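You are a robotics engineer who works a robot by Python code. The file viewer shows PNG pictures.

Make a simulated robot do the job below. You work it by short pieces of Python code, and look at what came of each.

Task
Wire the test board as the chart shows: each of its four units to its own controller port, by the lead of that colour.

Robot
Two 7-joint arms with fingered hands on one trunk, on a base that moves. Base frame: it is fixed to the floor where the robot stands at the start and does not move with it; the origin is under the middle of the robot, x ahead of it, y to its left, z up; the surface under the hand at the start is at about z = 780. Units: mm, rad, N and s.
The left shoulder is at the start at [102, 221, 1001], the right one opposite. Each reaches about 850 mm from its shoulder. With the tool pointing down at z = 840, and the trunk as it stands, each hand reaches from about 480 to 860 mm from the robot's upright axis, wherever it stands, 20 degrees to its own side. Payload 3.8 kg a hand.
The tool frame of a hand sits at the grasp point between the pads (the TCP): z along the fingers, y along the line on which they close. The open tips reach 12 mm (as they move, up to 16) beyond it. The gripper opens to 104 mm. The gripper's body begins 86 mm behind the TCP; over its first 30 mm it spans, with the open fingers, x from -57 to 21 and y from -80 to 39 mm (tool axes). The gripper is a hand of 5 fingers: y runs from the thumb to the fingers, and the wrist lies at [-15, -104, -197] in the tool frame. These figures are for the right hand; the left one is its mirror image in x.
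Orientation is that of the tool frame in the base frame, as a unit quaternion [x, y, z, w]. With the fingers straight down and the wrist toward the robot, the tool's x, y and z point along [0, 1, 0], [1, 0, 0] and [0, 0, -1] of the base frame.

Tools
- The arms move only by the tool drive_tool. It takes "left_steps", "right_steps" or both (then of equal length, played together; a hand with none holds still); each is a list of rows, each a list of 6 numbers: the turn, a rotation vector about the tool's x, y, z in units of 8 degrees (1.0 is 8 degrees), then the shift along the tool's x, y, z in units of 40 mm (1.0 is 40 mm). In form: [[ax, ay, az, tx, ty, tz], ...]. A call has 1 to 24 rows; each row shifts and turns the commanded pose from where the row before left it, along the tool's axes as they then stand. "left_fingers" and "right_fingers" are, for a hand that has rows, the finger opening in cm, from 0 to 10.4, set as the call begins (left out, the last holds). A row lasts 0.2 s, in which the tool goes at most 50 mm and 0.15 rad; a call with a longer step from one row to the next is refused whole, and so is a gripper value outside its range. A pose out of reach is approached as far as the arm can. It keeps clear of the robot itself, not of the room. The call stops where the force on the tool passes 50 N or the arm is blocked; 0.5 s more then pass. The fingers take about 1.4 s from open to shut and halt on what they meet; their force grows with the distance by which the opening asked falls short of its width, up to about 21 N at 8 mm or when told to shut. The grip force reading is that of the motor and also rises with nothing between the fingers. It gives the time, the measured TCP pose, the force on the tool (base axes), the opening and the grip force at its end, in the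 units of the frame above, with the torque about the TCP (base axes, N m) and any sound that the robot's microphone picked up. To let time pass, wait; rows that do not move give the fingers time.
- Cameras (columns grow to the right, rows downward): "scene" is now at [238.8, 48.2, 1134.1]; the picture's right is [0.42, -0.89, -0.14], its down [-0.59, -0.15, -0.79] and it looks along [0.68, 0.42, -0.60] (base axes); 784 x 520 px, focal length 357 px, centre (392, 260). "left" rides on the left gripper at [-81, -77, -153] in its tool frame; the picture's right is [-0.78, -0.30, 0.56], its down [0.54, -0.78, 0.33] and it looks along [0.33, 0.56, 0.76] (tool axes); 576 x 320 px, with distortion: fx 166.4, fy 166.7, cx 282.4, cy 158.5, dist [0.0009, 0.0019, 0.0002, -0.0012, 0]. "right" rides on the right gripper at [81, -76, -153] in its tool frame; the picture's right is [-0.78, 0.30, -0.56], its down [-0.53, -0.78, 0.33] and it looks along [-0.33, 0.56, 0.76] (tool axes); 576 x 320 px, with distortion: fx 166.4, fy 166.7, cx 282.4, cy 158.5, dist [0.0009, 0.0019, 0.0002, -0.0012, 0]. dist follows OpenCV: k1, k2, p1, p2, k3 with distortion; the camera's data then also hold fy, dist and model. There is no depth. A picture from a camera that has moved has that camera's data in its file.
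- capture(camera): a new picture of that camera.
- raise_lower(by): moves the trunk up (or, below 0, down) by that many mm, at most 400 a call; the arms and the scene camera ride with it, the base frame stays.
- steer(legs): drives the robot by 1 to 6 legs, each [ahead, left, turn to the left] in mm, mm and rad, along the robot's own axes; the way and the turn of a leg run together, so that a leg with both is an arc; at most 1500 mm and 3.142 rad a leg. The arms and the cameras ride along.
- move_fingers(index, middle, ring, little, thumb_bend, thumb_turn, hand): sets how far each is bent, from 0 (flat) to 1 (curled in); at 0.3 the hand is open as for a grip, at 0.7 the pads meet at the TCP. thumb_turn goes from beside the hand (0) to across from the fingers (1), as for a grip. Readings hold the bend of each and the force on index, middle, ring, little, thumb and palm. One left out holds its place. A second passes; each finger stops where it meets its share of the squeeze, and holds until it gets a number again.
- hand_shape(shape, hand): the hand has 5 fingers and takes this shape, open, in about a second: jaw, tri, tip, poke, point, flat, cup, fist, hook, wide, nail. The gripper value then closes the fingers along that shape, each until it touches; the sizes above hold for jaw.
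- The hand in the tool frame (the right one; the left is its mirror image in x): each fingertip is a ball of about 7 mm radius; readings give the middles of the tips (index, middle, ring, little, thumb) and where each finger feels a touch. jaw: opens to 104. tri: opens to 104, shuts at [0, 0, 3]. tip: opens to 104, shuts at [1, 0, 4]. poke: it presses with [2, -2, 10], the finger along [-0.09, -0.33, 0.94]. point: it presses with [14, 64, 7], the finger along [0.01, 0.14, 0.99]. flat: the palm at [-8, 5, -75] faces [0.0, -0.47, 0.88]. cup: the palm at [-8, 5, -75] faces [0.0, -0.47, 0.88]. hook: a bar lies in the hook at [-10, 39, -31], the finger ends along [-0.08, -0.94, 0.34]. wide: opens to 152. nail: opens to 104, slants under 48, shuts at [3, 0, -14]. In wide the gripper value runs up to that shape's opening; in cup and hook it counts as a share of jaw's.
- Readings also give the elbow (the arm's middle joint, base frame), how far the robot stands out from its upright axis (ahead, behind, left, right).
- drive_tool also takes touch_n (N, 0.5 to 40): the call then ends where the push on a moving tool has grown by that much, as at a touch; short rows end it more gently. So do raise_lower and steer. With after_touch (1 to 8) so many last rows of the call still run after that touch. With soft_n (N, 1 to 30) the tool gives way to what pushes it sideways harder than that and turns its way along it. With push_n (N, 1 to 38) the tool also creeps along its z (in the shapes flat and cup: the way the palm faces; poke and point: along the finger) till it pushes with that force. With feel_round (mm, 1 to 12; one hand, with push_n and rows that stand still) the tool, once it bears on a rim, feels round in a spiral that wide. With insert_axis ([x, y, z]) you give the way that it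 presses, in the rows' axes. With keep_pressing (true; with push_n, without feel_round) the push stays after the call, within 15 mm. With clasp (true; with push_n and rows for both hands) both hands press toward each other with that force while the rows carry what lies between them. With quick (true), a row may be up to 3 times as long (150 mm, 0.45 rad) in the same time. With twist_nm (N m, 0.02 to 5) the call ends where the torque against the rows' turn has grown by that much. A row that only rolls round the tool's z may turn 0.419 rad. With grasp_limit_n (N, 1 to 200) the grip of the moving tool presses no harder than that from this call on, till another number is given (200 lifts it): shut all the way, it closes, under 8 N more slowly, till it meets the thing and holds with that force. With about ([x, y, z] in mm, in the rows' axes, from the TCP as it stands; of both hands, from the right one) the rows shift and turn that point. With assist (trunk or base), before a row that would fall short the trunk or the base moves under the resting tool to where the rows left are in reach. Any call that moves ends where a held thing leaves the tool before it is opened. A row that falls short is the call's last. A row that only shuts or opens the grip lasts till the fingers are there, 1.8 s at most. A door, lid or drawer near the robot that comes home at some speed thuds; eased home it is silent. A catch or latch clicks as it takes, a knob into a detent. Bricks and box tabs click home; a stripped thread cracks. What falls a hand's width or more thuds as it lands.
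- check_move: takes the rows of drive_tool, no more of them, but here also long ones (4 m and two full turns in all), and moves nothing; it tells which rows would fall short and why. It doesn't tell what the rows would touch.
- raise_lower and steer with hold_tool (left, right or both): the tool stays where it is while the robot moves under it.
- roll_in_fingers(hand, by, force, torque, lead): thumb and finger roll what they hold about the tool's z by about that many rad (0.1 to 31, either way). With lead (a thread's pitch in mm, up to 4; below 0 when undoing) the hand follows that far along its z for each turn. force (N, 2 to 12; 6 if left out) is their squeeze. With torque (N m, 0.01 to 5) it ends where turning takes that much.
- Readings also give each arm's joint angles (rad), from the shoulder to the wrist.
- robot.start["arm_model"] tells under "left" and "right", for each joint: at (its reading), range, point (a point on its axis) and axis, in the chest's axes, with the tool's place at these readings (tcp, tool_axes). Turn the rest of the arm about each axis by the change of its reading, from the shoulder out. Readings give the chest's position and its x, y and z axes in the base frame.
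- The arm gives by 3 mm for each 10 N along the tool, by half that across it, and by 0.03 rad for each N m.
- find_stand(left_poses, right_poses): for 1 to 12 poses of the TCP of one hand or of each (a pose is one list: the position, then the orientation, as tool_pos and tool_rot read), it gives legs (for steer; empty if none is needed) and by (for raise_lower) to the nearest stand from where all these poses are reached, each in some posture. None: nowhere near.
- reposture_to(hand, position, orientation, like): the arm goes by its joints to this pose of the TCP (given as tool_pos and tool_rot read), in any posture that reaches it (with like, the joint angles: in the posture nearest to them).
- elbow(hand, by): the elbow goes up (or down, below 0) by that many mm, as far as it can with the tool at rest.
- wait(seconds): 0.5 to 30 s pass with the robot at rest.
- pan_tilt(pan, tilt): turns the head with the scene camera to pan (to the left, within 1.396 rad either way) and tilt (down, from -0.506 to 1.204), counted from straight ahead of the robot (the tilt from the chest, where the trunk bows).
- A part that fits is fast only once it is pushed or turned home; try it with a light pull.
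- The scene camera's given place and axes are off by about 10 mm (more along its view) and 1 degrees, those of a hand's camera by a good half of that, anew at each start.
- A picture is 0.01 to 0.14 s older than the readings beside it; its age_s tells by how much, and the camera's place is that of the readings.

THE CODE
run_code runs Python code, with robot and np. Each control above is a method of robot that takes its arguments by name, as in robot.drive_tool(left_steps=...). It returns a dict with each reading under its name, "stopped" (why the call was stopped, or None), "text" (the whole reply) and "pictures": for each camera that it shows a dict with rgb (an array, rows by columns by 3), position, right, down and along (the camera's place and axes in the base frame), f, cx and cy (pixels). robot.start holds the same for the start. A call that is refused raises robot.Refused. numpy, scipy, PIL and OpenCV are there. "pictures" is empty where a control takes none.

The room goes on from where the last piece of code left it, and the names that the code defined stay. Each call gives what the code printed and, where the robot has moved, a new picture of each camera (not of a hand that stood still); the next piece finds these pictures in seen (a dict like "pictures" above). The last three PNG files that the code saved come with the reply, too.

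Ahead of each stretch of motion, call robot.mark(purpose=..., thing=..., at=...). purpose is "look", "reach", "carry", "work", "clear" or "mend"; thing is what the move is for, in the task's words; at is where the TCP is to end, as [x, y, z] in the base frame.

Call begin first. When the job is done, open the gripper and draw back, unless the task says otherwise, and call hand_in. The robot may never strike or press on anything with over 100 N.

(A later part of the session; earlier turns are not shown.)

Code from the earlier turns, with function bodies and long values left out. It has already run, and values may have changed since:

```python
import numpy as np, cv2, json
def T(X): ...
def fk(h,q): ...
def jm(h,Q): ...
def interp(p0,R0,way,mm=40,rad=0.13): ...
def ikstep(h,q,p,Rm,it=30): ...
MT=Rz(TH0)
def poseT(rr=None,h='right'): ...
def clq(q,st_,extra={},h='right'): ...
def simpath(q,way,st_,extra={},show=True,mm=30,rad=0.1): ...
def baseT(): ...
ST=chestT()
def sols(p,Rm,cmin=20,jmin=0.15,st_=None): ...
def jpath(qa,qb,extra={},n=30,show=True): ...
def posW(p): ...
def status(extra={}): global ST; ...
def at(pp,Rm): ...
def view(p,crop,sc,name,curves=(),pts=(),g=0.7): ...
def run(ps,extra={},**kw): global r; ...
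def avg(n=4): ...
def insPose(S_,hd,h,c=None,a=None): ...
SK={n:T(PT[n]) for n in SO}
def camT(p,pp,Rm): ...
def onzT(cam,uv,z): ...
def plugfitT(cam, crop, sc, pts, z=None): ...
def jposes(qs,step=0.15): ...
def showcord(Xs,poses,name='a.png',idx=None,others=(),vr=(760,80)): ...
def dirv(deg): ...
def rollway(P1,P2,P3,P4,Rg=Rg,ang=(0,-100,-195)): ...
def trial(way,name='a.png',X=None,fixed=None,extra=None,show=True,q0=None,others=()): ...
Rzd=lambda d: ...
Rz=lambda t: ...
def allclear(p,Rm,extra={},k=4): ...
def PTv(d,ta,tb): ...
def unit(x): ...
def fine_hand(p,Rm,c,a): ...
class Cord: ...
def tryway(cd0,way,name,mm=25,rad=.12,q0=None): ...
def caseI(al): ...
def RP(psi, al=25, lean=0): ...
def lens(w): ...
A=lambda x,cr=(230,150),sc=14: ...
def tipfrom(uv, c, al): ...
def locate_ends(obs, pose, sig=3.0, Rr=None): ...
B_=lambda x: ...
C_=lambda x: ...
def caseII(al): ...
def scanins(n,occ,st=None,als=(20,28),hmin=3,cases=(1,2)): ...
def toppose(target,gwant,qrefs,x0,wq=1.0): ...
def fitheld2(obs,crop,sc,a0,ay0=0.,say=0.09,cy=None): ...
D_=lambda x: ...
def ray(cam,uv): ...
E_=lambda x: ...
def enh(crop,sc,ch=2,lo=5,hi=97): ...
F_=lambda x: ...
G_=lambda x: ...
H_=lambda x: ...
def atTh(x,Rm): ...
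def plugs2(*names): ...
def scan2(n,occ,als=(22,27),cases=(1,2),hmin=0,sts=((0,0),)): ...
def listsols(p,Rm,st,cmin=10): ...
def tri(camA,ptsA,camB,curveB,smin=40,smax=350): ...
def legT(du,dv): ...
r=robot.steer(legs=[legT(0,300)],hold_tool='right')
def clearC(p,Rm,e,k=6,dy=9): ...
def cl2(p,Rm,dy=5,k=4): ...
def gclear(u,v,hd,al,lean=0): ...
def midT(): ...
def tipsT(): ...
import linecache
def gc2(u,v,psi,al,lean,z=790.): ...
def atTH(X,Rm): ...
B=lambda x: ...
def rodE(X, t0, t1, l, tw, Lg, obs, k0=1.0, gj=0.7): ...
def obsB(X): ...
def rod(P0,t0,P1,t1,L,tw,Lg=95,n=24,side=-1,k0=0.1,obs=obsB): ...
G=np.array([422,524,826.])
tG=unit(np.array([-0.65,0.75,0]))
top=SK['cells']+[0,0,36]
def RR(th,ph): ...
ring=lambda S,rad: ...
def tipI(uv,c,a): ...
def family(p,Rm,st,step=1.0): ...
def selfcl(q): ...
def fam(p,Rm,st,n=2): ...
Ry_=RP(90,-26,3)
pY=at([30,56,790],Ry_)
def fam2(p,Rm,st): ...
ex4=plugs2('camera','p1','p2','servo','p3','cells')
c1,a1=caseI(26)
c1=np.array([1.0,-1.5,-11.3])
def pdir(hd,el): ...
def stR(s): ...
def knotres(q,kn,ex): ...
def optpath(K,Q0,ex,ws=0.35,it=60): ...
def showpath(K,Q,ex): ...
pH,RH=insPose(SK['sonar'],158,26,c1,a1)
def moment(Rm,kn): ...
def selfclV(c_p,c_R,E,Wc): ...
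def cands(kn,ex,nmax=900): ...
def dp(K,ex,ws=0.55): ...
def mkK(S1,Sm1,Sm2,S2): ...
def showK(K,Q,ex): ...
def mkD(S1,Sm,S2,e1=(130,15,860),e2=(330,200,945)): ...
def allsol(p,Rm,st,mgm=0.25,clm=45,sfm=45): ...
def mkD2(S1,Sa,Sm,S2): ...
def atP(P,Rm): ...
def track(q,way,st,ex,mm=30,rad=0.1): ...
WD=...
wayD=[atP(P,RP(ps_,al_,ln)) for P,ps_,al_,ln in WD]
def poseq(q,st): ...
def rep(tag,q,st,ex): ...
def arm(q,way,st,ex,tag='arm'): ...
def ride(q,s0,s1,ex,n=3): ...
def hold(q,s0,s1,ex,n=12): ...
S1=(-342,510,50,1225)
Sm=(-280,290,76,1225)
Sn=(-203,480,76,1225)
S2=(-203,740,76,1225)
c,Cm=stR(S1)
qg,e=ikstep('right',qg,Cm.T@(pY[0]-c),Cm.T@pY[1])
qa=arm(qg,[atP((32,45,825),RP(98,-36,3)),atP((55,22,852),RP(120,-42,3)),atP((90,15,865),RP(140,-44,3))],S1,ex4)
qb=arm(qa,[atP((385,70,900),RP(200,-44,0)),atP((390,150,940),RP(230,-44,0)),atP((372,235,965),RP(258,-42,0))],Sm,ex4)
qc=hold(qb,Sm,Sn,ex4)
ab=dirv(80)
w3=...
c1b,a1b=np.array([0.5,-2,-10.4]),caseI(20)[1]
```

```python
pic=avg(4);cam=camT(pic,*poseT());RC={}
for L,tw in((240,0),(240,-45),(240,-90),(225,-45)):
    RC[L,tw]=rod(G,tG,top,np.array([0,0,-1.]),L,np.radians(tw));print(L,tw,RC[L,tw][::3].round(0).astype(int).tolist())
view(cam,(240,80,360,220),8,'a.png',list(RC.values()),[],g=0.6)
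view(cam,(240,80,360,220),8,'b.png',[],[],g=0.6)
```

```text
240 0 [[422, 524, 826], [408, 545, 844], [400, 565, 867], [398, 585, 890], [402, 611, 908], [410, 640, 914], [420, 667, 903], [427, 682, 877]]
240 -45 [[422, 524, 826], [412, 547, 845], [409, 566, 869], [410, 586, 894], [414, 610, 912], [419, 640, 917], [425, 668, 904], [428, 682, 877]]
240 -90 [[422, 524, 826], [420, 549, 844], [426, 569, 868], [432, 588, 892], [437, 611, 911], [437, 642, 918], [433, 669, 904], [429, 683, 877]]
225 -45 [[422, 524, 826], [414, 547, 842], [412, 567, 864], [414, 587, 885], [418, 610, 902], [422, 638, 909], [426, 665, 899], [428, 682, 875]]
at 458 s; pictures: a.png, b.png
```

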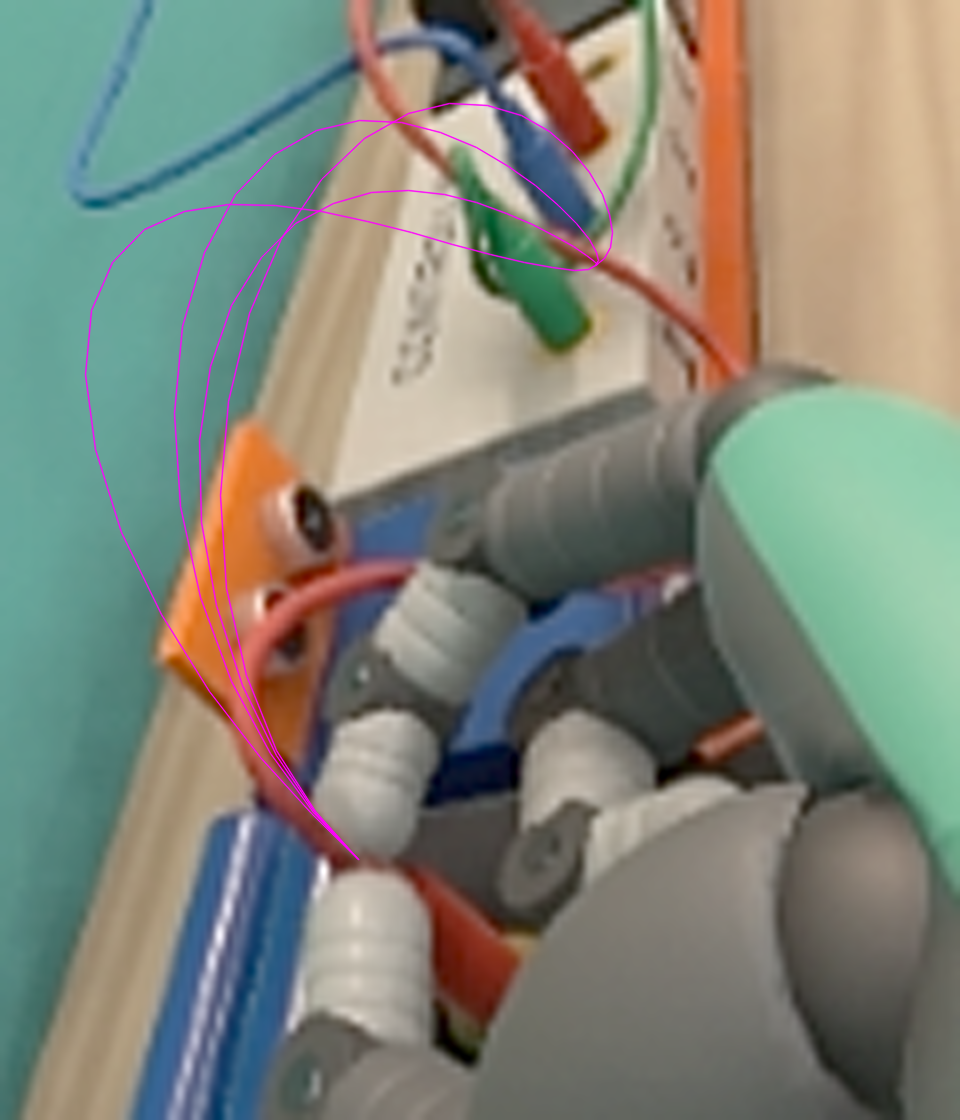

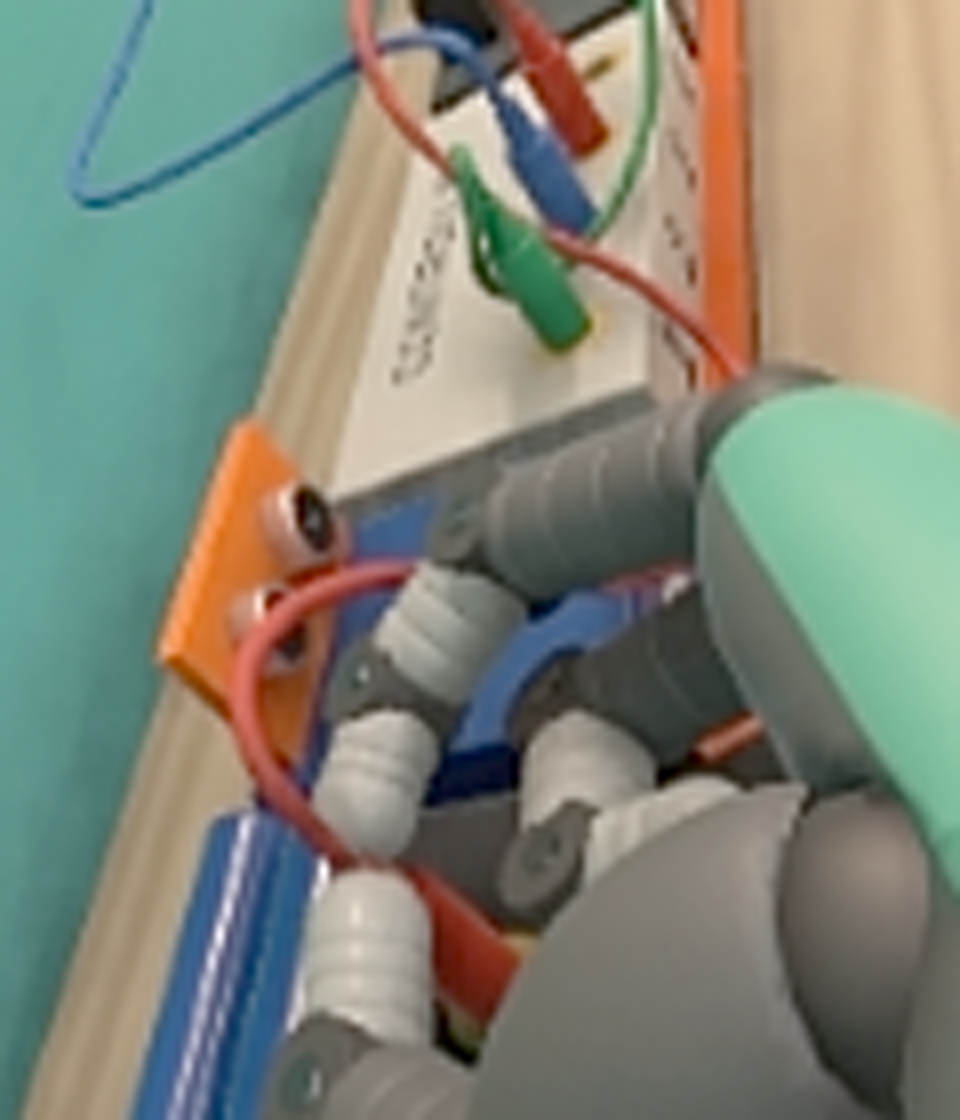

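```python
p0,R0=poseT();q=np.array(r['right_joint angles']);pc=p0+R0@c1;print(pc)
way=[atP(pc+[-12,1,3],R0),atP(pc+[-26,8,12],RP(-8,66)),atP(pc+[-40,16,35],RP(-12,58)),atP(pc+[-50,10,85],RP(-28,38))]
simpath(q,way,ST,ex4)
robot.mark(purpose='clear',thing='red lead plug in CELLS',at=posW(way[-1][0]))
ps=[(p0,R0)]*2+interp(p0,R0,way[:2],6,0.06)+interp(*way[1],way[2:],14,0.1);print(len(ps))
run(ps,ex4,right_fingers=2.2,grasp_limit_n=200)
pic=avg(4);cam=camT(pic,*poseT());cam_r1=cam
view(cam,(0,0,576,320),3,'a.png',[],list(SK.values()))
view(cam,(190,60,330,240),7,'b.png',[],[])
```

```text
[430.34 684.6  851.3 ]
   -> [428.44 682.68 849.8 ] q [-0.89, 1.63, -0.28, 1.91, -2.45, 1.75, 1.31] elbow [ 303.81  696.33 1202.3 ] arm 56 (end 56) hand 18 ('pl_cells', 9) err 0.0
   -> [413.95 689.74 857.79] q [-0.83, 1.82, -0.4, 2.01, -2.28, 1.61, 1.35] elbow [ 307.48  738.46 1237.28] arm 80 (end 93) hand 22 ('scanbody', 12) err 0.0
   -> [398.88 697.25 879.46] q [-0.64, 2.02, -0.57, 2.12, -2.06, 1.43, 1.29] elbow [ 298.41  768.63 1289.94] arm 116 (end 129) hand 27 ('scanbody', 12) err 0.0
   -> [385.08 690.38 926.78] q [-0.23, 2.3, -0.87, 2.14, -1.49, 1.14, 0.76] elbow [ 257.67  755.06 1384.31] arm 138 (end 146) hand 37 ('scanbody', 8) err 0.0
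15
stop: None t 462.4 tcpT [385.42 690.02 928.9 ] z-axis [0.54, -0.28, -0.79] F [-0.08  0.12 -0.1 ] w 22.2 grip 0.0 [0.1, 0.0, 0.0, 0.0, 0.0, 0.0]
   q [-0.201, 2.288, -0.887, 2.129, -1.492, 1.145, 0.749] elbow [ 259.48  749.11 1386.2 ] armcl 146 hand 69 ('scanor', 1) chest [-212.51  754.68 1223.8 ]
   ['stops so far: 1']
   pinch [379.25 694.13 942.16] err [ 0.35 -0.36  2.12] rot 0.008
at 462 s; pictures: scene, right, a.png, b.png
```

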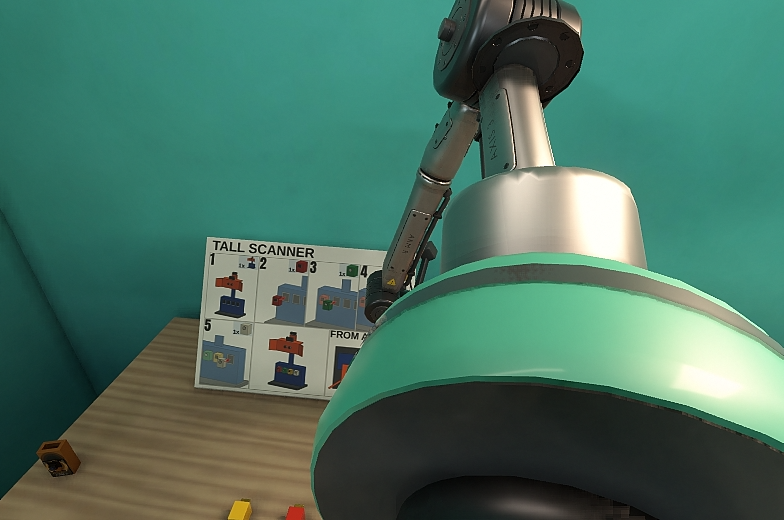

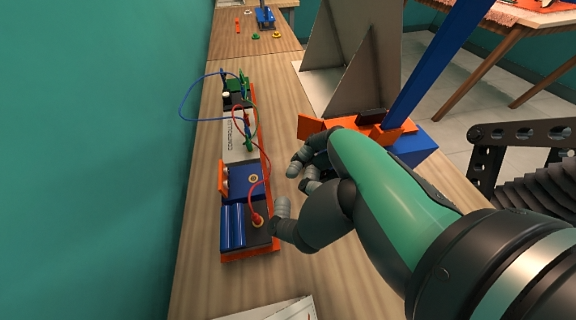

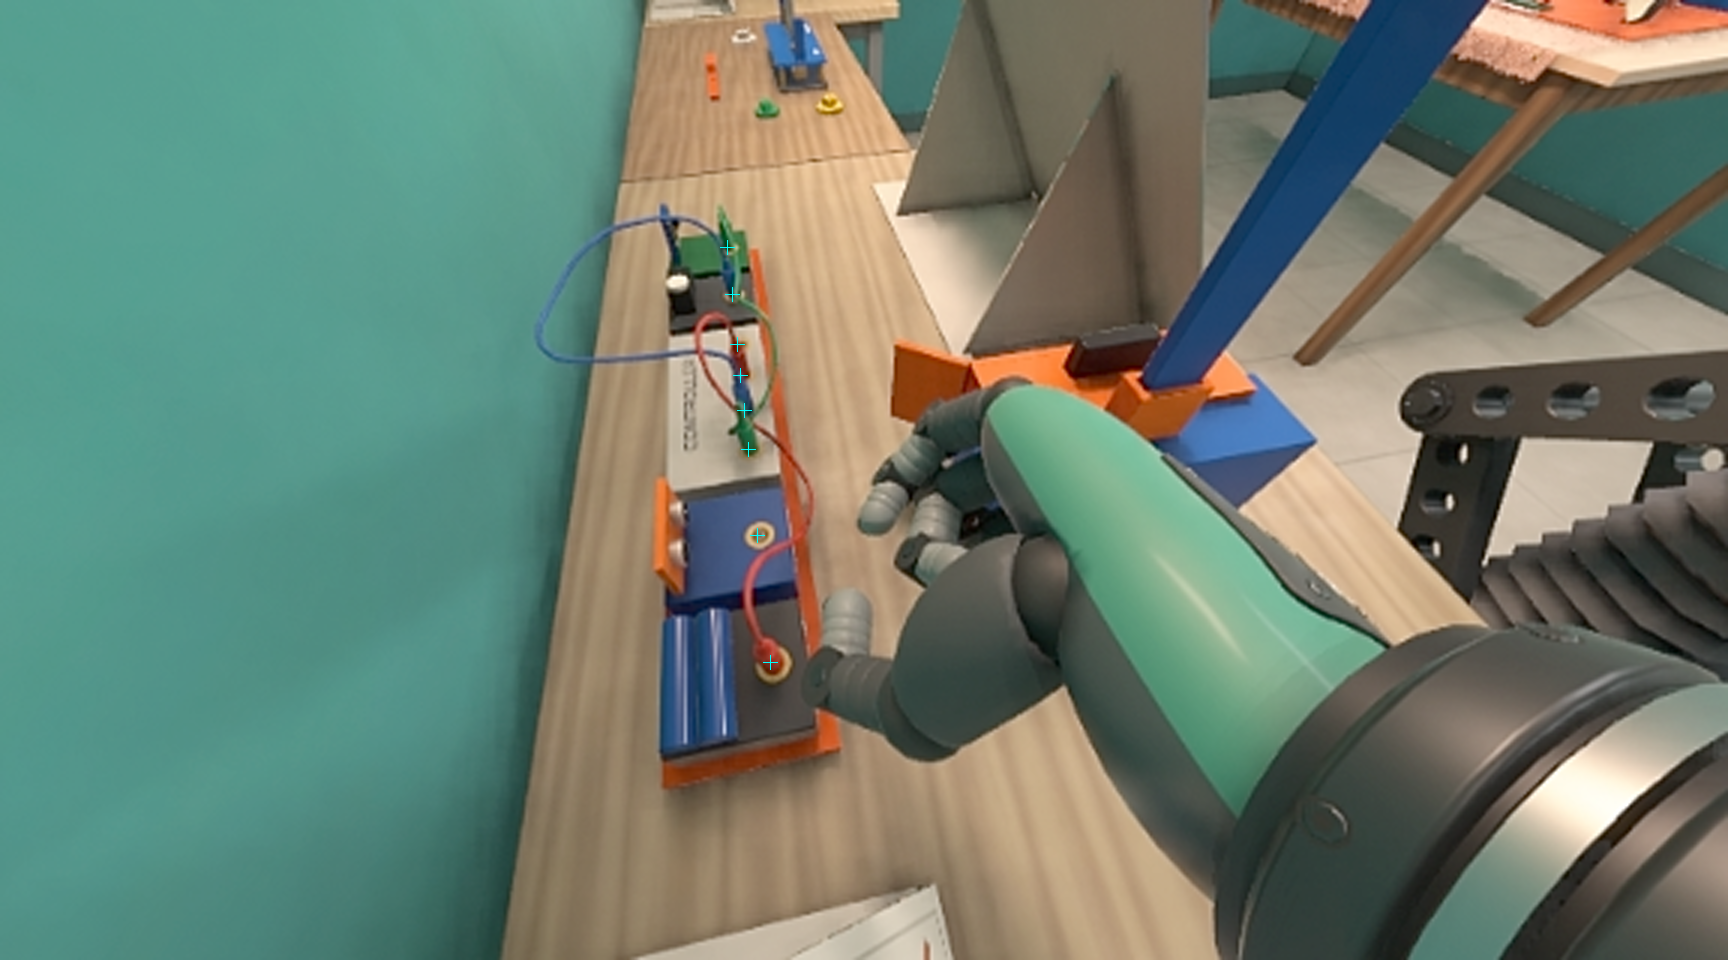

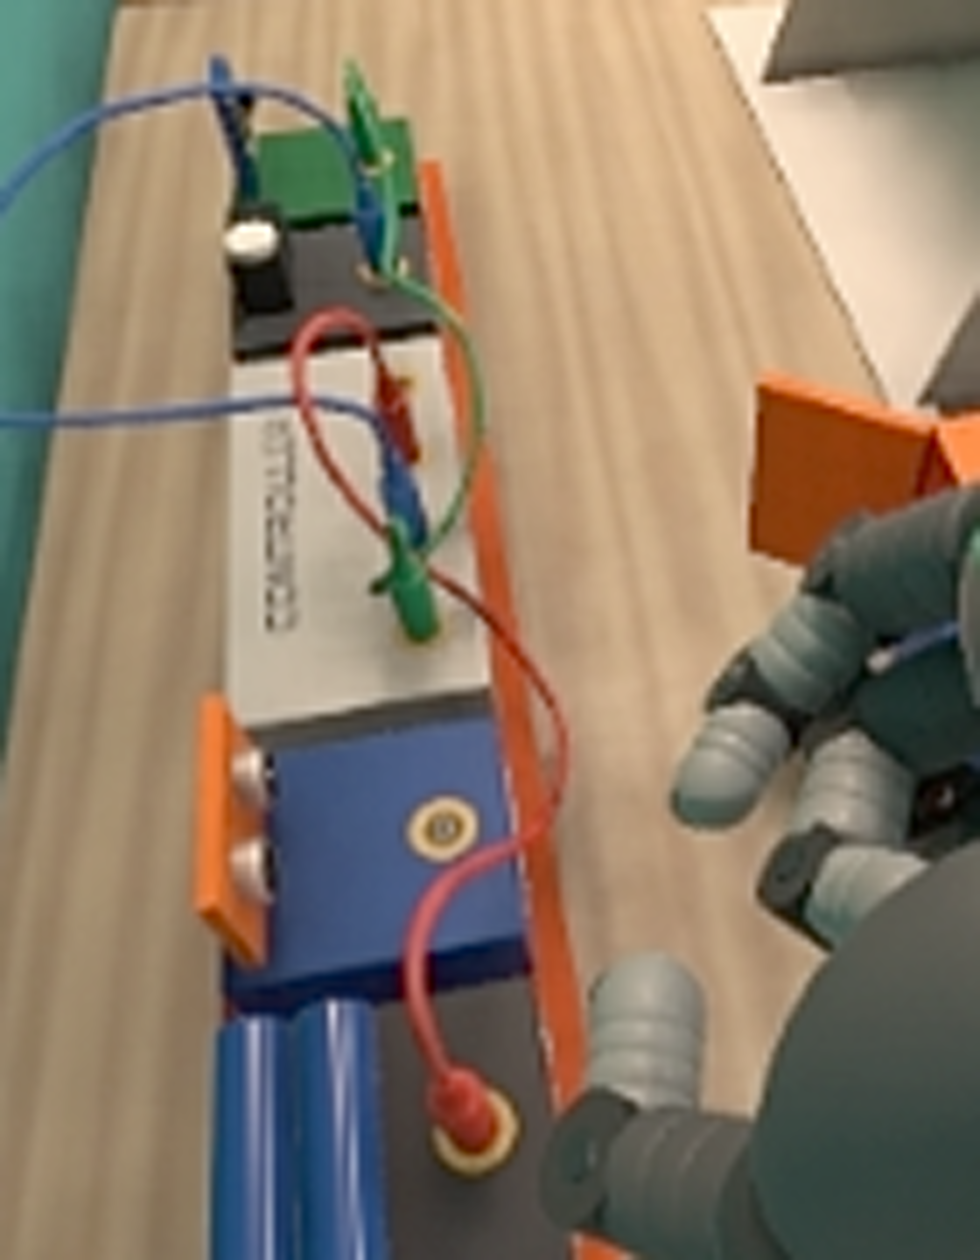

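```python
for uv,z in(((1303,360),0),((1535,322),0),((1612,75),760),((1728,55),760),((1290,92),0),((900,130),0),((830,104),790),((766,108),790)): print(uv,onzT(cam,np.array(uv)/3,z).round(0))
S1=(-342,510,50,1185);Sm=(-280,290,76,1185);S0=(-203,766,76.2,1185)
for s in(S1,(-350,500,46,1185),(-330,500,54,1185)):
    Q,mg,E,sf=allsol(*pY,s,0.2);m=np.where((Q[:,5]>0)&(Q[:,4]>0)&(Q[:,2]<0)&(Q[:,1]>1.6))[0];print(s)
    for i in m: print('    ',Q[i].round(2).tolist(),E[i].round(0),'%.2f'%mg[i])
```

```text
(1303, 360) [-1179.  -147.     0.]
(1535, 322) [-1995.  -150.     0.]
(1612, 75) [-1018.    -8.   760.]
(1728, 55) [-1247.   -21.   760.]
(1290, 92) [-2548. -2027.     0.]
(900, 130) [ -381. -2098.     0.]
(830, 104) [ 259. -158.  790.]
(766, 108) [ 360. -168.  790.]
(-342, 510, 50, 1185)
     [-0.77, 1.8, -1.38, 2.08, 2.58, 1.36, -0.03] [ 102.  242. 1200.] 0.28
     [-0.49, 1.8, -1.62, 2.08, 2.55, 1.33, -0.08] [  93.  232. 1211.] 0.31
     [-0.22, 1.81, -1.86, 2.08, 2.52, 1.3, -0.13] [  84.  221. 1222.] 0.34
     [0.01, 1.83, -2.06, 2.08, 2.5, 1.26, -0.17] [  73.  211. 1231.] 0.37
     [0.21, 1.87, -2.21, 2.08, 2.47, 1.23, -0.22] [  62.  202. 1240.] 0.35
     [0.36, 1.91, -2.33, 2.08, 2.45, 1.19, -0.27] [  49.  192. 1249.] 0.23
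(-350, 500, 46, 1185)
     [-0.91, 1.92, -1.18, 2.14, 2.63, 1.34, -0.06] [  94.  233. 1210.] 0.23
     [-0.73, 1.9, -1.32, 2.14, 2.61, 1.31, -0.12] [  85.  222. 1220.] 0.25
     [-0.53, 1.89, -1.48, 2.14, 2.58, 1.28, -0.17] [  76.  210. 1230.] 0.28
     [-0.33, 1.89, -1.65, 2.14, 2.56, 1.25, -0.22] [  65.  199. 1239.] 0.30
     [-0.13, 1.9, -1.81, 2.14, 2.54, 1.21, -0.27] [  54.  189. 1248.] 0.32
     [0.05, 1.92, -1.95, 2.14, 2.52, 1.18, -0.32] [  41.  178. 1255.] 0.35
     [0.21, 1.95, -2.07, 2.14, 2.5, 1.15, -0.37] [  28.  169. 1262.] 0.36
     [0.36, 1.98, -2.18, 2.14, 2.48, 1.11, -0.42] [  14.  159. 1268.] 0.38
     [0.48, 2.02, -2.26, 2.14, 2.47, 1.08, -0.47] [  -1.  151. 1273.] 0.31
     [0.58, 2.06, -2.33, 2.14, 2.45, 1.04, -0.52] [ -16.  142. 1278.] 0.24
(-330, 500, 54, 1185)
     [-0.52, 1.71, -1.68, 2.08, 2.56, 1.41, -0.03] [ 116.  238. 1191.] 0.30
     [-0.1, 1.73, -2.06, 2.08, 2.53, 1.38, -0.07] [ 107.  228. 1202.] 0.33
     [0.2, 1.76, -2.32, 2.08, 2.5, 1.35, -0.12] [  98.  218. 1213.] 0.24
at 462 s; pictures: none, as the robot has not moved
```

```python
x=r['robot x, y, heading'];b0=T(np.array([x[0],x[1],0]));th0=np.degrees(x[2]-np.arctan2(MT[1,0],MT[0,0]));S0=(b0[0],b0[1],th0,1224);print(S0,stR(S0)[0],ST[0])
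S1=(-346,505,48,1185);S1h=S1[:3]+(1224,)
qg=np.array([0.05,1.88,-2.0,2.1,2.5,1.2,-0.27]);c,Cm=stR(S1);qg,e=ikstep('right',qg,Cm.T@(pY[0]-c),Cm.T@pY[1]);rep('grasp',qg,S1,ex4)
qa=arm(qg,[atP((30,54,818),Ry_),atP((45,40,900),RP(100,-26,3)),atP((110,10,1075),RP(128,-26,0))],S1,ex4)
qride=qa.copy();rep('up',qride,S1h,ex4);ride(qride,S1h,S0,ex4,6)
q=np.array(r['right_joint angles']);jpath(q,qride,ex4)
```

```text
(np.float64(-202.84987038274642), np.float64(766.1500208980398), np.float64(76.21569622283604), 1224) [-204.39  759.87 1224.  ] [-212.51  754.68 1223.8 ]
  grasp  [-346, 505, 48] P [29, 53, 787] pin [-0.0, -1.0, 0.0] q [0.05, 1.88, -2.01, 2.11, 2.5, 1.22, -0.25] E [57, 194, 1245] arm 143 hand 1 table self 275
  arm    [-346, 505, 48] P [30, 54, 818] pin [-0.0, -1.0, 0.0] q [0.02, 1.99, -2.02, 2.18, 2.45, 1.2, -0.23] E [53, 203, 1275] arm 171 hand 16 chart self 275
  arm    [-346, 505, 48] P [45, 40, 900] pin [0.17, -0.98, 0.0] q [-0.08, 2.21, -2.08, 2.21, 2.11, 1.2, -0.08] E [45, 237, 1335] arm 204 hand 41 chart self 287
  arm    [-346, 505, 48] P [110, 10, 1075] pin [0.62, -0.79, 0.0] q [-0.22, 2.46, -2.21, 1.85, 1.49, 1.45, 0.29] E [35, 295, 1386] arm 266 hand 84 chart self 252
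        mg 0.11 arm 157 hand 14 err 0.0 q2min 1.93
  up     [-346, 505, 48] P [104, 4, 1111] pin [0.62, -0.79, -0.01] q [-0.22, 2.46, -2.21, 1.85, 1.49, 1.45, 0.29] E [20, 278, 1429] arm 299 hand 115 chart self 252
  ride   [-322, 549, 53] P [168, 86, 1111] pin [0.68, -0.73, -0.01] q [-0.22, 2.46, -2.21, 1.85, 1.49, 1.45, 0.29] E [61, 352, 1429] arm 242 hand 68 chart self 252
  ride   [-298, 592, 57] P [228, 171, 1111] pin [0.74, -0.68, -0.01] q [-0.22, 2.46, -2.21, 1.85, 1.49, 1.45, 0.29] E [100, 428, 1429] arm 210 hand 60 chart self 252
  ride   [-274, 636, 62] P [285, 259, 1111] pin [0.79, -0.61, -0.01] q [-0.22, 2.46, -2.21, 1.85, 1.49, 1.45, 0.29] E [136, 504, 1429] arm 192 hand 77 chart self 252
  ride   [-251, 679, 67] P [337, 350, 1111] pin [0.84, -0.55, -0.01] q [-0.22, 2.46, -2.21, 1.85, 1.49, 1.45, 0.29] E [169, 582, 1429] arm 189 hand 119 chart self 252
  ride   [-227, 723, 72] P [386, 443, 1111] pin [0.88, -0.48, -0.01] q [-0.22, 2.46, -2.21, 1.85, 1.49, 1.45, 0.29] E [199, 660, 1429] arm 176 hand 143 chart self 252
  ride   [-203, 766, 76] P [431, 537, 1111] pin [0.92, -0.4, -0.01] q [-0.22, 2.46, -2.21, 1.85, 1.49, 1.45, 0.29] E [227, 739, 1429] arm 172 hand 128 wall self 252
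  jpath arm 75 hand -18 ('tower', 13) tcp [[386.0, 689.0, 928.0], [278.0, 585.0, 956.0], [202.0, 585.0, 978.0], [223.0, 618.0, 983.0], [330.0, 603.0, 1014.0]]
at 462 s; pictures: none, as the robot has not moved
```

```python
S0c=(b0[0]-8,b0[1]-5,th0,1224)
w0=[atP((400,665,975),RP(-55,5)),atP((412,620,1000),RP(-90,-15)),atP((420,580,1040),RP(-130,-18)),atP((425,545,1110),RP(-178,-18))]
qr=arm(q,w0,S0c,ex4)
ride(qr,S0c,S1h,ex4,4);rep('low',qr,S1,ex4)
qh=arm(qr,[atP((65,25,960),RP(125,-22,1)),atP((36,48,860),RP(98,-26,3)),atP((30,54,818),Ry_),pY],S1,ex4)
p0,R0=poseT();print(len(interp(p0,R0,w0,35,0.14)))
```

```text
arm    [-211, 761, 76] P [400, 665, 975] pin [-0.49, 0.7, -0.52] q [0.23, 2.27, -1.27, 1.68, -0.78, 1.37, -0.05] E [243, 665, 1386] arm 86 hand 71 wall self 281
  arm    [-211, 761, 76] P [412, 620, 1000] pin [-0.0, 0.98, -0.19] q [0.53, 2.23, -1.7, 1.32, -0.27, 1.6, -0.19] E [237, 611, 1359] arm 37 hand 38 wall self 286
  arm    [-211, 761, 76] P [420, 580, 1040] pin [0.64, 0.76, -0.14] q [0.64, 2.39, -1.93, 1.31, 0.11, 1.54, 0.14] E [199, 578, 1379] arm 80 hand 81 wall self 258
  arm    [-211, 761, 76] P [425, 545, 1110] pin [0.99, 0.03, -0.14] q [0.21, 2.53, -2.13, 1.55, 0.85, 1.41, 0.37] E [183, 651, 1443] arm 166 hand 133 wall self 240
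        mg 0.03 arm 37 hand 38 err 0.0 q2min 2.23
  ride   [-245, 697, 69] P [360, 405, 1110] pin [0.99, -0.09, -0.14] q [0.21, 2.53, -2.13, 1.55, 0.85, 1.41, 0.37] E [132, 539, 1443] arm 190 hand 154 chart self 240
  ride   [-278, 633, 62] P [286, 268, 1110] pin [0.97, -0.21, -0.14] q [0.21, 2.53, -2.13, 1.55, 0.85, 1.41, 0.37] E [76, 430, 1443] arm 200 hand 89 chart self 240
  ride   [-312, 569, 55] P [203, 138, 1110] pin [0.94, -0.33, -0.14] q [0.21, 2.53, -2.13, 1.55, 0.85, 1.41, 0.37] E [15, 324, 1443] arm 215 hand 63 chart self 240
  ride   [-346, 505, 48] P [112, 14, 1110] pin [0.89, -0.44, -0.14] q [0.21, 2.53, -2.13, 1.55, 0.85, 1.41, 0.37] E [-52, 222, 1443] arm 293 hand 112 chart self 240
  low    [-346, 505, 48] P [118, 20, 1074] pin [0.88, -0.44, -0.15] q [0.21, 2.53, -2.13, 1.55, 0.85, 1.41, 0.37] E [-35, 240, 1404] arm 259 hand 84 chart self 240
  arm    [-346, 505, 48] P [65, 25, 960] pin [0.57, -0.82, -0.07] q [0.36, 2.53, -2.28, 1.95, 1.27, 0.99, 0.12] E [-61, 213, 1395] arm 236 hand 60 chart self 235
  arm    [-346, 505, 48] P [36, 48, 860] pin [0.14, -0.99, -0.0] q [0.68, 2.47, -2.39, 2.2, 2.07, 0.78, -0.52] E [-94, 160, 1352] arm 196 hand 26 chart self 235
  arm    [-346, 505, 48] P [30, 54, 818] pin [-0.0, -1.0, 0.0] q [0.79, 2.34, -2.45, 2.18, 2.35, 0.86, -0.65] E [-76, 142, 1315] arm 171 hand 16 chart self 259
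  arm    [-346, 505, 48] P [29, 53, 787] pin [-0.0, -1.0, -0.0] q [0.88, 2.24, -2.54, 2.11, 2.37, 0.92, -0.65] E [-62, 132, 1284] arm 143 hand 1 table self 275
        mg 0.03 arm 143 hand 1 err 0.0 q2min 2.24
24
at 462 s; pictures: none, as the robot has not moved
```

```python
w0=[atP((385,665,975),RP(-55,5)),atP((385,620,1000),RP(-90,-12)),atP((400,580,1040),RP(-130,-16)),atP((425,540,1100),RP(-175,-20))]
qs,mg,al,hl,er,s2=track(q,w0,ST,ex4);print(qs[-1].round(2),mg,al,hl,er)
ps=interp(p0,R0,w0,35,0.145);print(len(ps))
robot.mark(purpose='reach',thing='yellow lead right plug',at=posW(pY[0]))
run(ps,ex4)
q=np.array(r['right_joint angles']);ride(q,S0c,S1h,ex4,6)
pic=avg(4);cam=camT(pic,*poseT());cam_r2=cam
view(cam,(0,0,576,320),3,'a.png',[],list(SK.values()))
```

```text
[ 0.29  2.54 -2.14  1.54  0.8   1.39  0.32] 0.03037198538091168 63.96772159006787 64.49983135820787 0.011393218664237703
22
stop: None t 467.3 tcpT [ 429.48  541.3  1088.2 ] z-axis [0.33, 0.02, -0.94] F [-0.43  0.39  0.  ] w 22.2 grip 0.0 [0.0, 0.1, 0.0, 0.1, 0.0, 0.0]
   q [0.333, 2.557, -2.126, 1.532, 0.738, 1.363, 0.356] elbow [ 172.65  625.09 1438.8 ] armcl 165 hand 136 ('wall', 8) chest [-212.01  756.72 1222.9 ]
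   ['stops so far: 1']
   pinch [ 422.38  539.93 1101.56] err [-0.17 -0.62 -1.52] rot 0.010
  ride   [-233, 718, 72] P [381, 445, 1100] pin [0.99, 0.01, -0.11] q [0.33, 2.56, -2.13, 1.53, 0.74, 1.36, 0.36] E [136, 551, 1439] arm 181 hand 154 chart self 233
  ride   [-256, 676, 67] P [334, 352, 1100] pin [0.99, -0.07, -0.11] q [0.33, 2.56, -2.13, 1.53, 0.74, 1.36, 0.36] E [98, 478, 1439] arm 199 hand 127 chart self 233
  ride   [-278, 633, 62] P [283, 262, 1100] pin [0.98, -0.16, -0.11] q [0.33, 2.56, -2.13, 1.53, 0.74, 1.36, 0.36] E [58, 407, 1439] arm 189 hand 81 chart self 233
  ride   [-301, 590, 57] P [229, 175, 1100] pin [0.97, -0.24, -0.11] q [0.33, 2.56, -2.13, 1.53, 0.74, 1.36, 0.36] E [16, 338, 1439] arm 193 hand 52 chart self 233
  ride   [-323, 548, 53] P [170, 90, 1100] pin [0.94, -0.31, -0.11] q [0.33, 2.56, -2.13, 1.53, 0.74, 1.36, 0.36] E [-28, 270, 1439] arm 228 hand 60 chart self 233
  ride   [-346, 505, 48] P [109, 9, 1100] pin [0.91, -0.39, -0.11] q [0.33, 2.56, -2.13, 1.53, 0.74, 1.36, 0.36] E [-74, 204, 1439] arm 290 hand 113 chart self 233
at 467 s; pictures: scene, right, a.png
```

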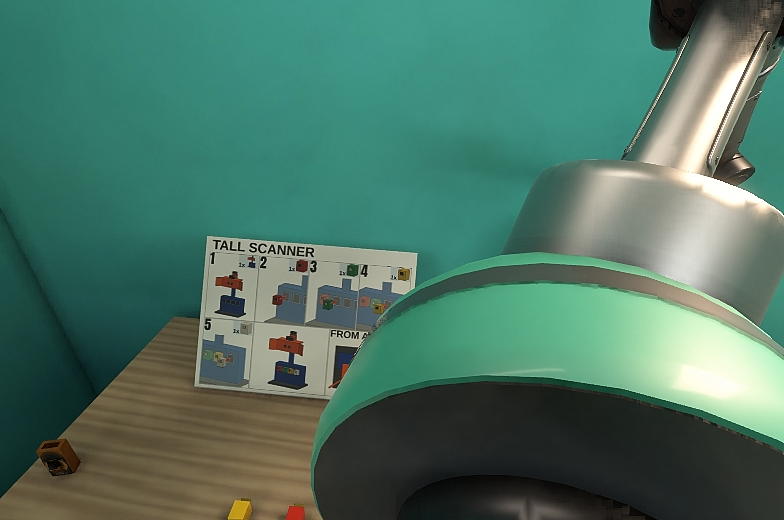

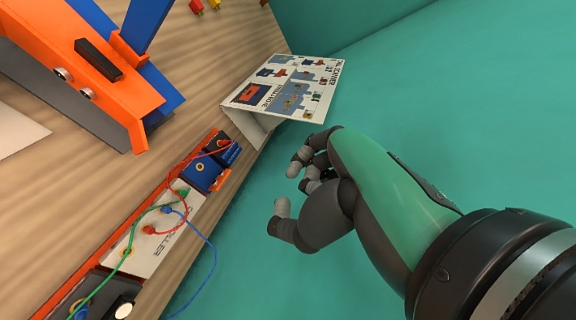

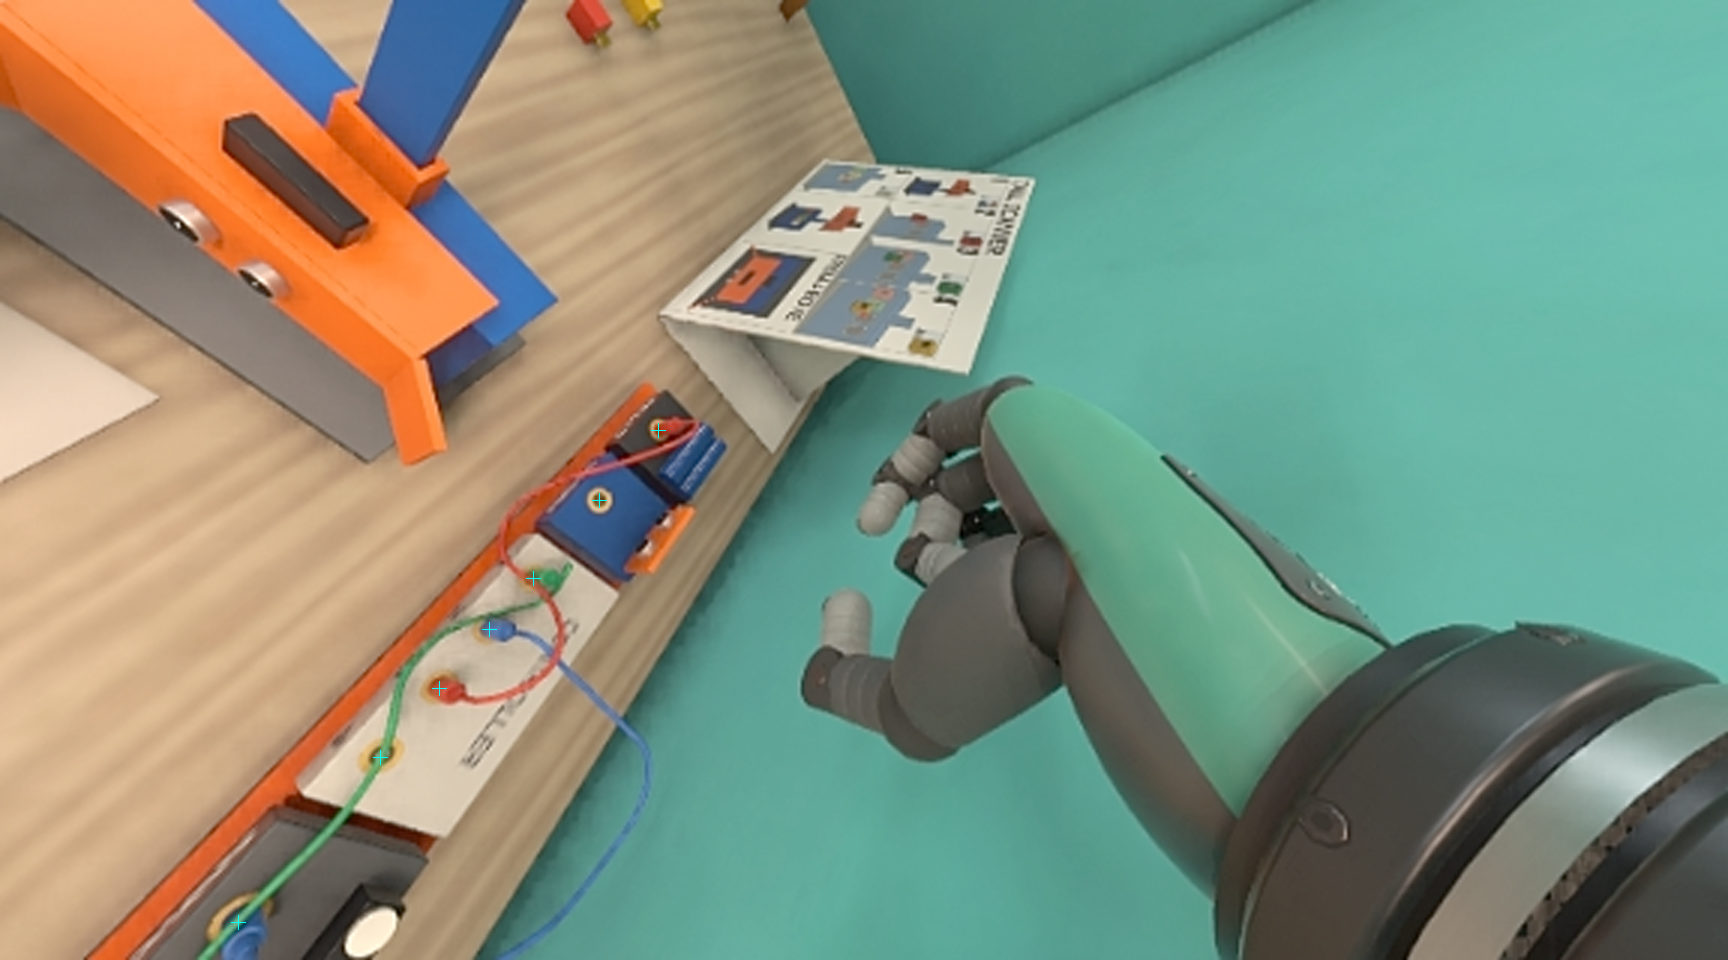

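```python
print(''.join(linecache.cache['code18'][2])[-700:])
def arcleg(su,sv,sth):
    bp,bt=baseT();dth=np.radians(sth-bt);d=Rz(-np.radians(bt)-dth/2)[:2,:2]@(np.array([su,sv])-bp);k=1 if abs(dth)<1e-6 else (dth/2)/np.sin(dth/2)
    return [float(d[0]*k),float(d[1]*k),float(dth)]
print(baseT(),arcleg(-346,505,48))
r=robot.steer(legs=[arcleg(-346,505,48)]);status(ex4);print(baseT())
pic=avg(4);cam=camT(pic,*poseT());cam_r3=cam
view(cam,(0,0,576,320),3,'a.png',[[np.array([55,92,782.]),np.array([207,92,1045.]),np.array([207,515,1045.]),np.array([55,515,782.]),np.array([55,92,782.])]],[np.array([29.9,53.7,788]),np.array([26,465,788.]),np.array([0,0,782.])])
```

```text
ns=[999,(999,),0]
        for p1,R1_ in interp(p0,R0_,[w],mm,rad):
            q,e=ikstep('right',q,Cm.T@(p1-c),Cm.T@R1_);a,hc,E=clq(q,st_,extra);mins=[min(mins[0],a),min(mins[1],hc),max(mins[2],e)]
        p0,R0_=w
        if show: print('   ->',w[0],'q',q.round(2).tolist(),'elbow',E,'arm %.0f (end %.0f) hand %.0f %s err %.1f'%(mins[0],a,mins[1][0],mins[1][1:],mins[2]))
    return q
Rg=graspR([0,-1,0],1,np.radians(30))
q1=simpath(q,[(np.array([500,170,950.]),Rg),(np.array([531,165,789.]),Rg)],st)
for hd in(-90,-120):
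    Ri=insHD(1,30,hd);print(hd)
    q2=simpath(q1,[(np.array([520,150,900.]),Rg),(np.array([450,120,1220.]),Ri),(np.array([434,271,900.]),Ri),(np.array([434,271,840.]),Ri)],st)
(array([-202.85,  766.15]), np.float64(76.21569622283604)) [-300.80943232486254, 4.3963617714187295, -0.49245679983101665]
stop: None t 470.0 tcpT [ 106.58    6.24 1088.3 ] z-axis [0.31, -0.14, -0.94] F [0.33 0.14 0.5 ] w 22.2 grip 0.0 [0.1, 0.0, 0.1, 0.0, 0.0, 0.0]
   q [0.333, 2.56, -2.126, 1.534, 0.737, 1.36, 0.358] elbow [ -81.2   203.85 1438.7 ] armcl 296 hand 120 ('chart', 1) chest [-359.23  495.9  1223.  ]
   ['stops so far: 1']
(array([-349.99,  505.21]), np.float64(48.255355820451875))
at 470 s; pictures: scene, right, left, a.png
```

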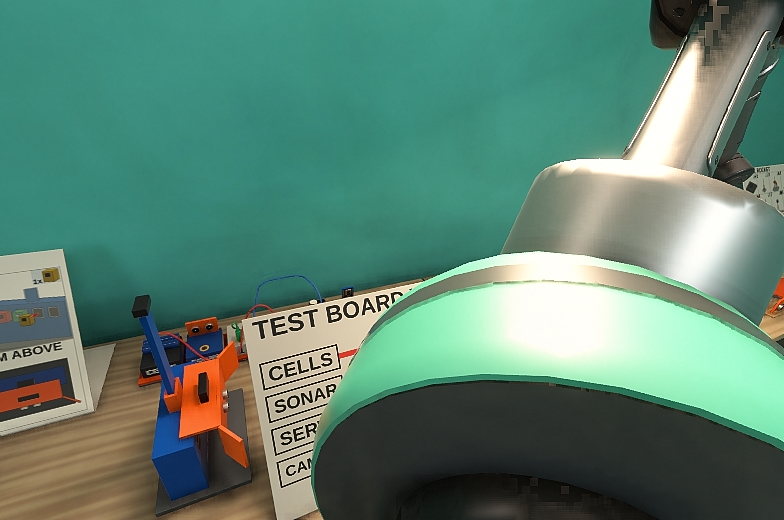

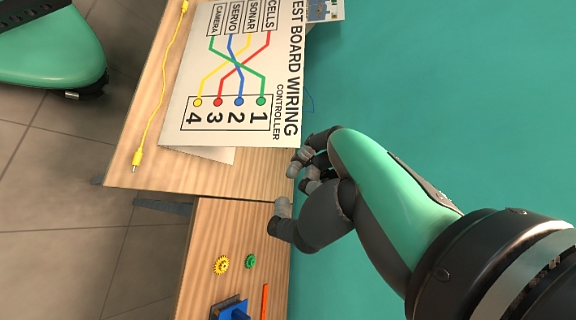

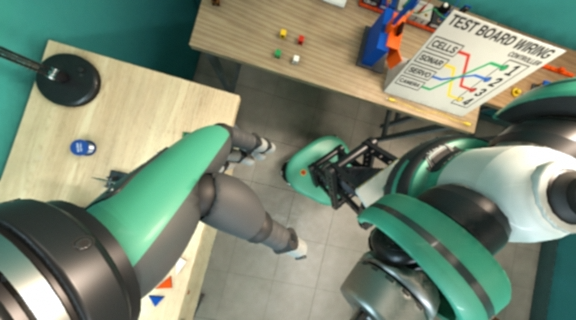

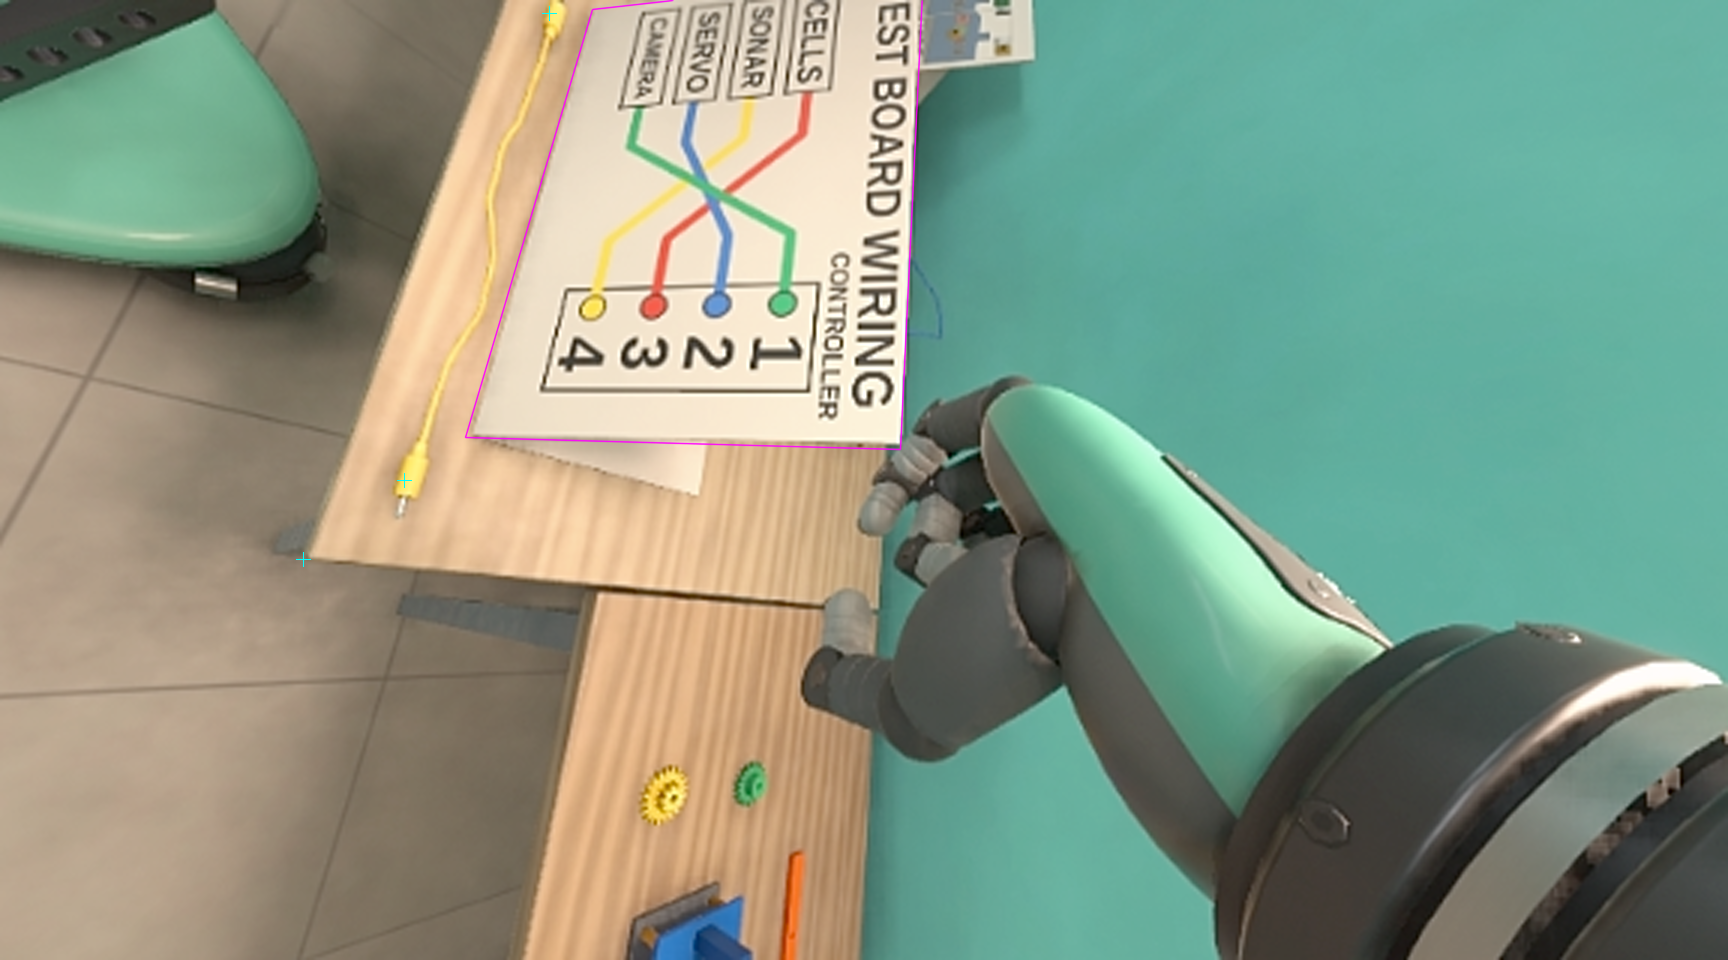

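```python
view(cam,(115,130,175,190),18,'a.png',[],[],g=1.0)
cY,dY=plugfitT(cam,(0,0),3,{-12.5:(415,458),12.5:(406,494),25.5:(400,514)})
print([onzT(cam,np.array(uv)/3,782).round(1) for uv in((310,556),(471,435),(698,494))])
psi=np.degrees(np.arctan2(-dY[1],-dY[0]));print(psi)
RgY=RP(psi,-26,3);pA=at(np.r_[(cY-3*dY)[:2],860],RgY)
Q,cl,E=sols(*pA,40,0.2);m=np.where((Q[:,5]>0)&(Q[:,4]>0)&(Q[:,2]<0)&(Q[:,1]>1.6))[0]
for i in m: print(Q[i].round(2).tolist(),E[i].round(0))
q=np.array(r['right_joint angles']);i=m[np.abs(Q[m,2]+1.85).argmin()];qA=Q[i];jpath(q,qA,ex4)
```

```text
plug [ 32.34  57.39 788.  ] dir [0.047, -0.999, 0.0] res [ 0.14 -0.47 -0.17  0.18  0.06  0.27]
[array([  2.2,   2. , 782. ]), array([ 58. ,  94.7, 782. ]), array([249.4,  97.3, 782. ])]
92.67384014883196
[-0.84, 1.99, -1.34, 2.2, 2.57, 1.35, -0.03] [  91.  251. 1272.]
[-0.69, 1.98, -1.46, 2.2, 2.55, 1.32, -0.08] [  83.  240. 1283.]
[-0.52, 1.98, -1.58, 2.2, 2.52, 1.28, -0.13] [  73.  228. 1294.]
[-0.36, 1.99, -1.71, 2.2, 2.5, 1.25, -0.18] [  63.  217. 1304.]
[-0.21, 2.0, -1.82, 2.2, 2.48, 1.21, -0.23] [  51.  207. 1313.]
[-0.06, 2.02, -1.93, 2.2, 2.46, 1.18, -0.28] [  39.  196. 1322.]
[0.08, 2.04, -2.03, 2.2, 2.44, 1.14, -0.33] [  26.  186. 1329.]
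[0.2, 2.07, -2.11, 2.2, 2.43, 1.1, -0.38] [  12.  177. 1336.]
[0.31, 2.11, -2.18, 2.2, 2.41, 1.06, -0.43] [  -3.  168. 1342.]
[0.41, 2.15, -2.24, 2.2, 2.4, 1.02, -0.48] [ -18.  159. 1346.]
[0.5, 2.19, -2.29, 2.2, 2.39, 0.98, -0.53] [ -34.  151. 1350.]
[0.58, 2.23, -2.32, 2.2, 2.39, 0.94, -0.58] [ -51.  144. 1353.]
[0.65, 2.28, -2.36, 2.2, 2.38, 0.9, -0.64] [ -68.  137. 1354.]
  jpath arm 156 hand -9 ('chart', 6) tcp [[105.0, 5.0, 1089.0], [158.0, 54.0, 1046.0], [180.0, 79.0, 997.0], [168.0, 80.0, 941.0], [113.0, 66.0, 885.0]]
at 470 s; pictures: a.png
```

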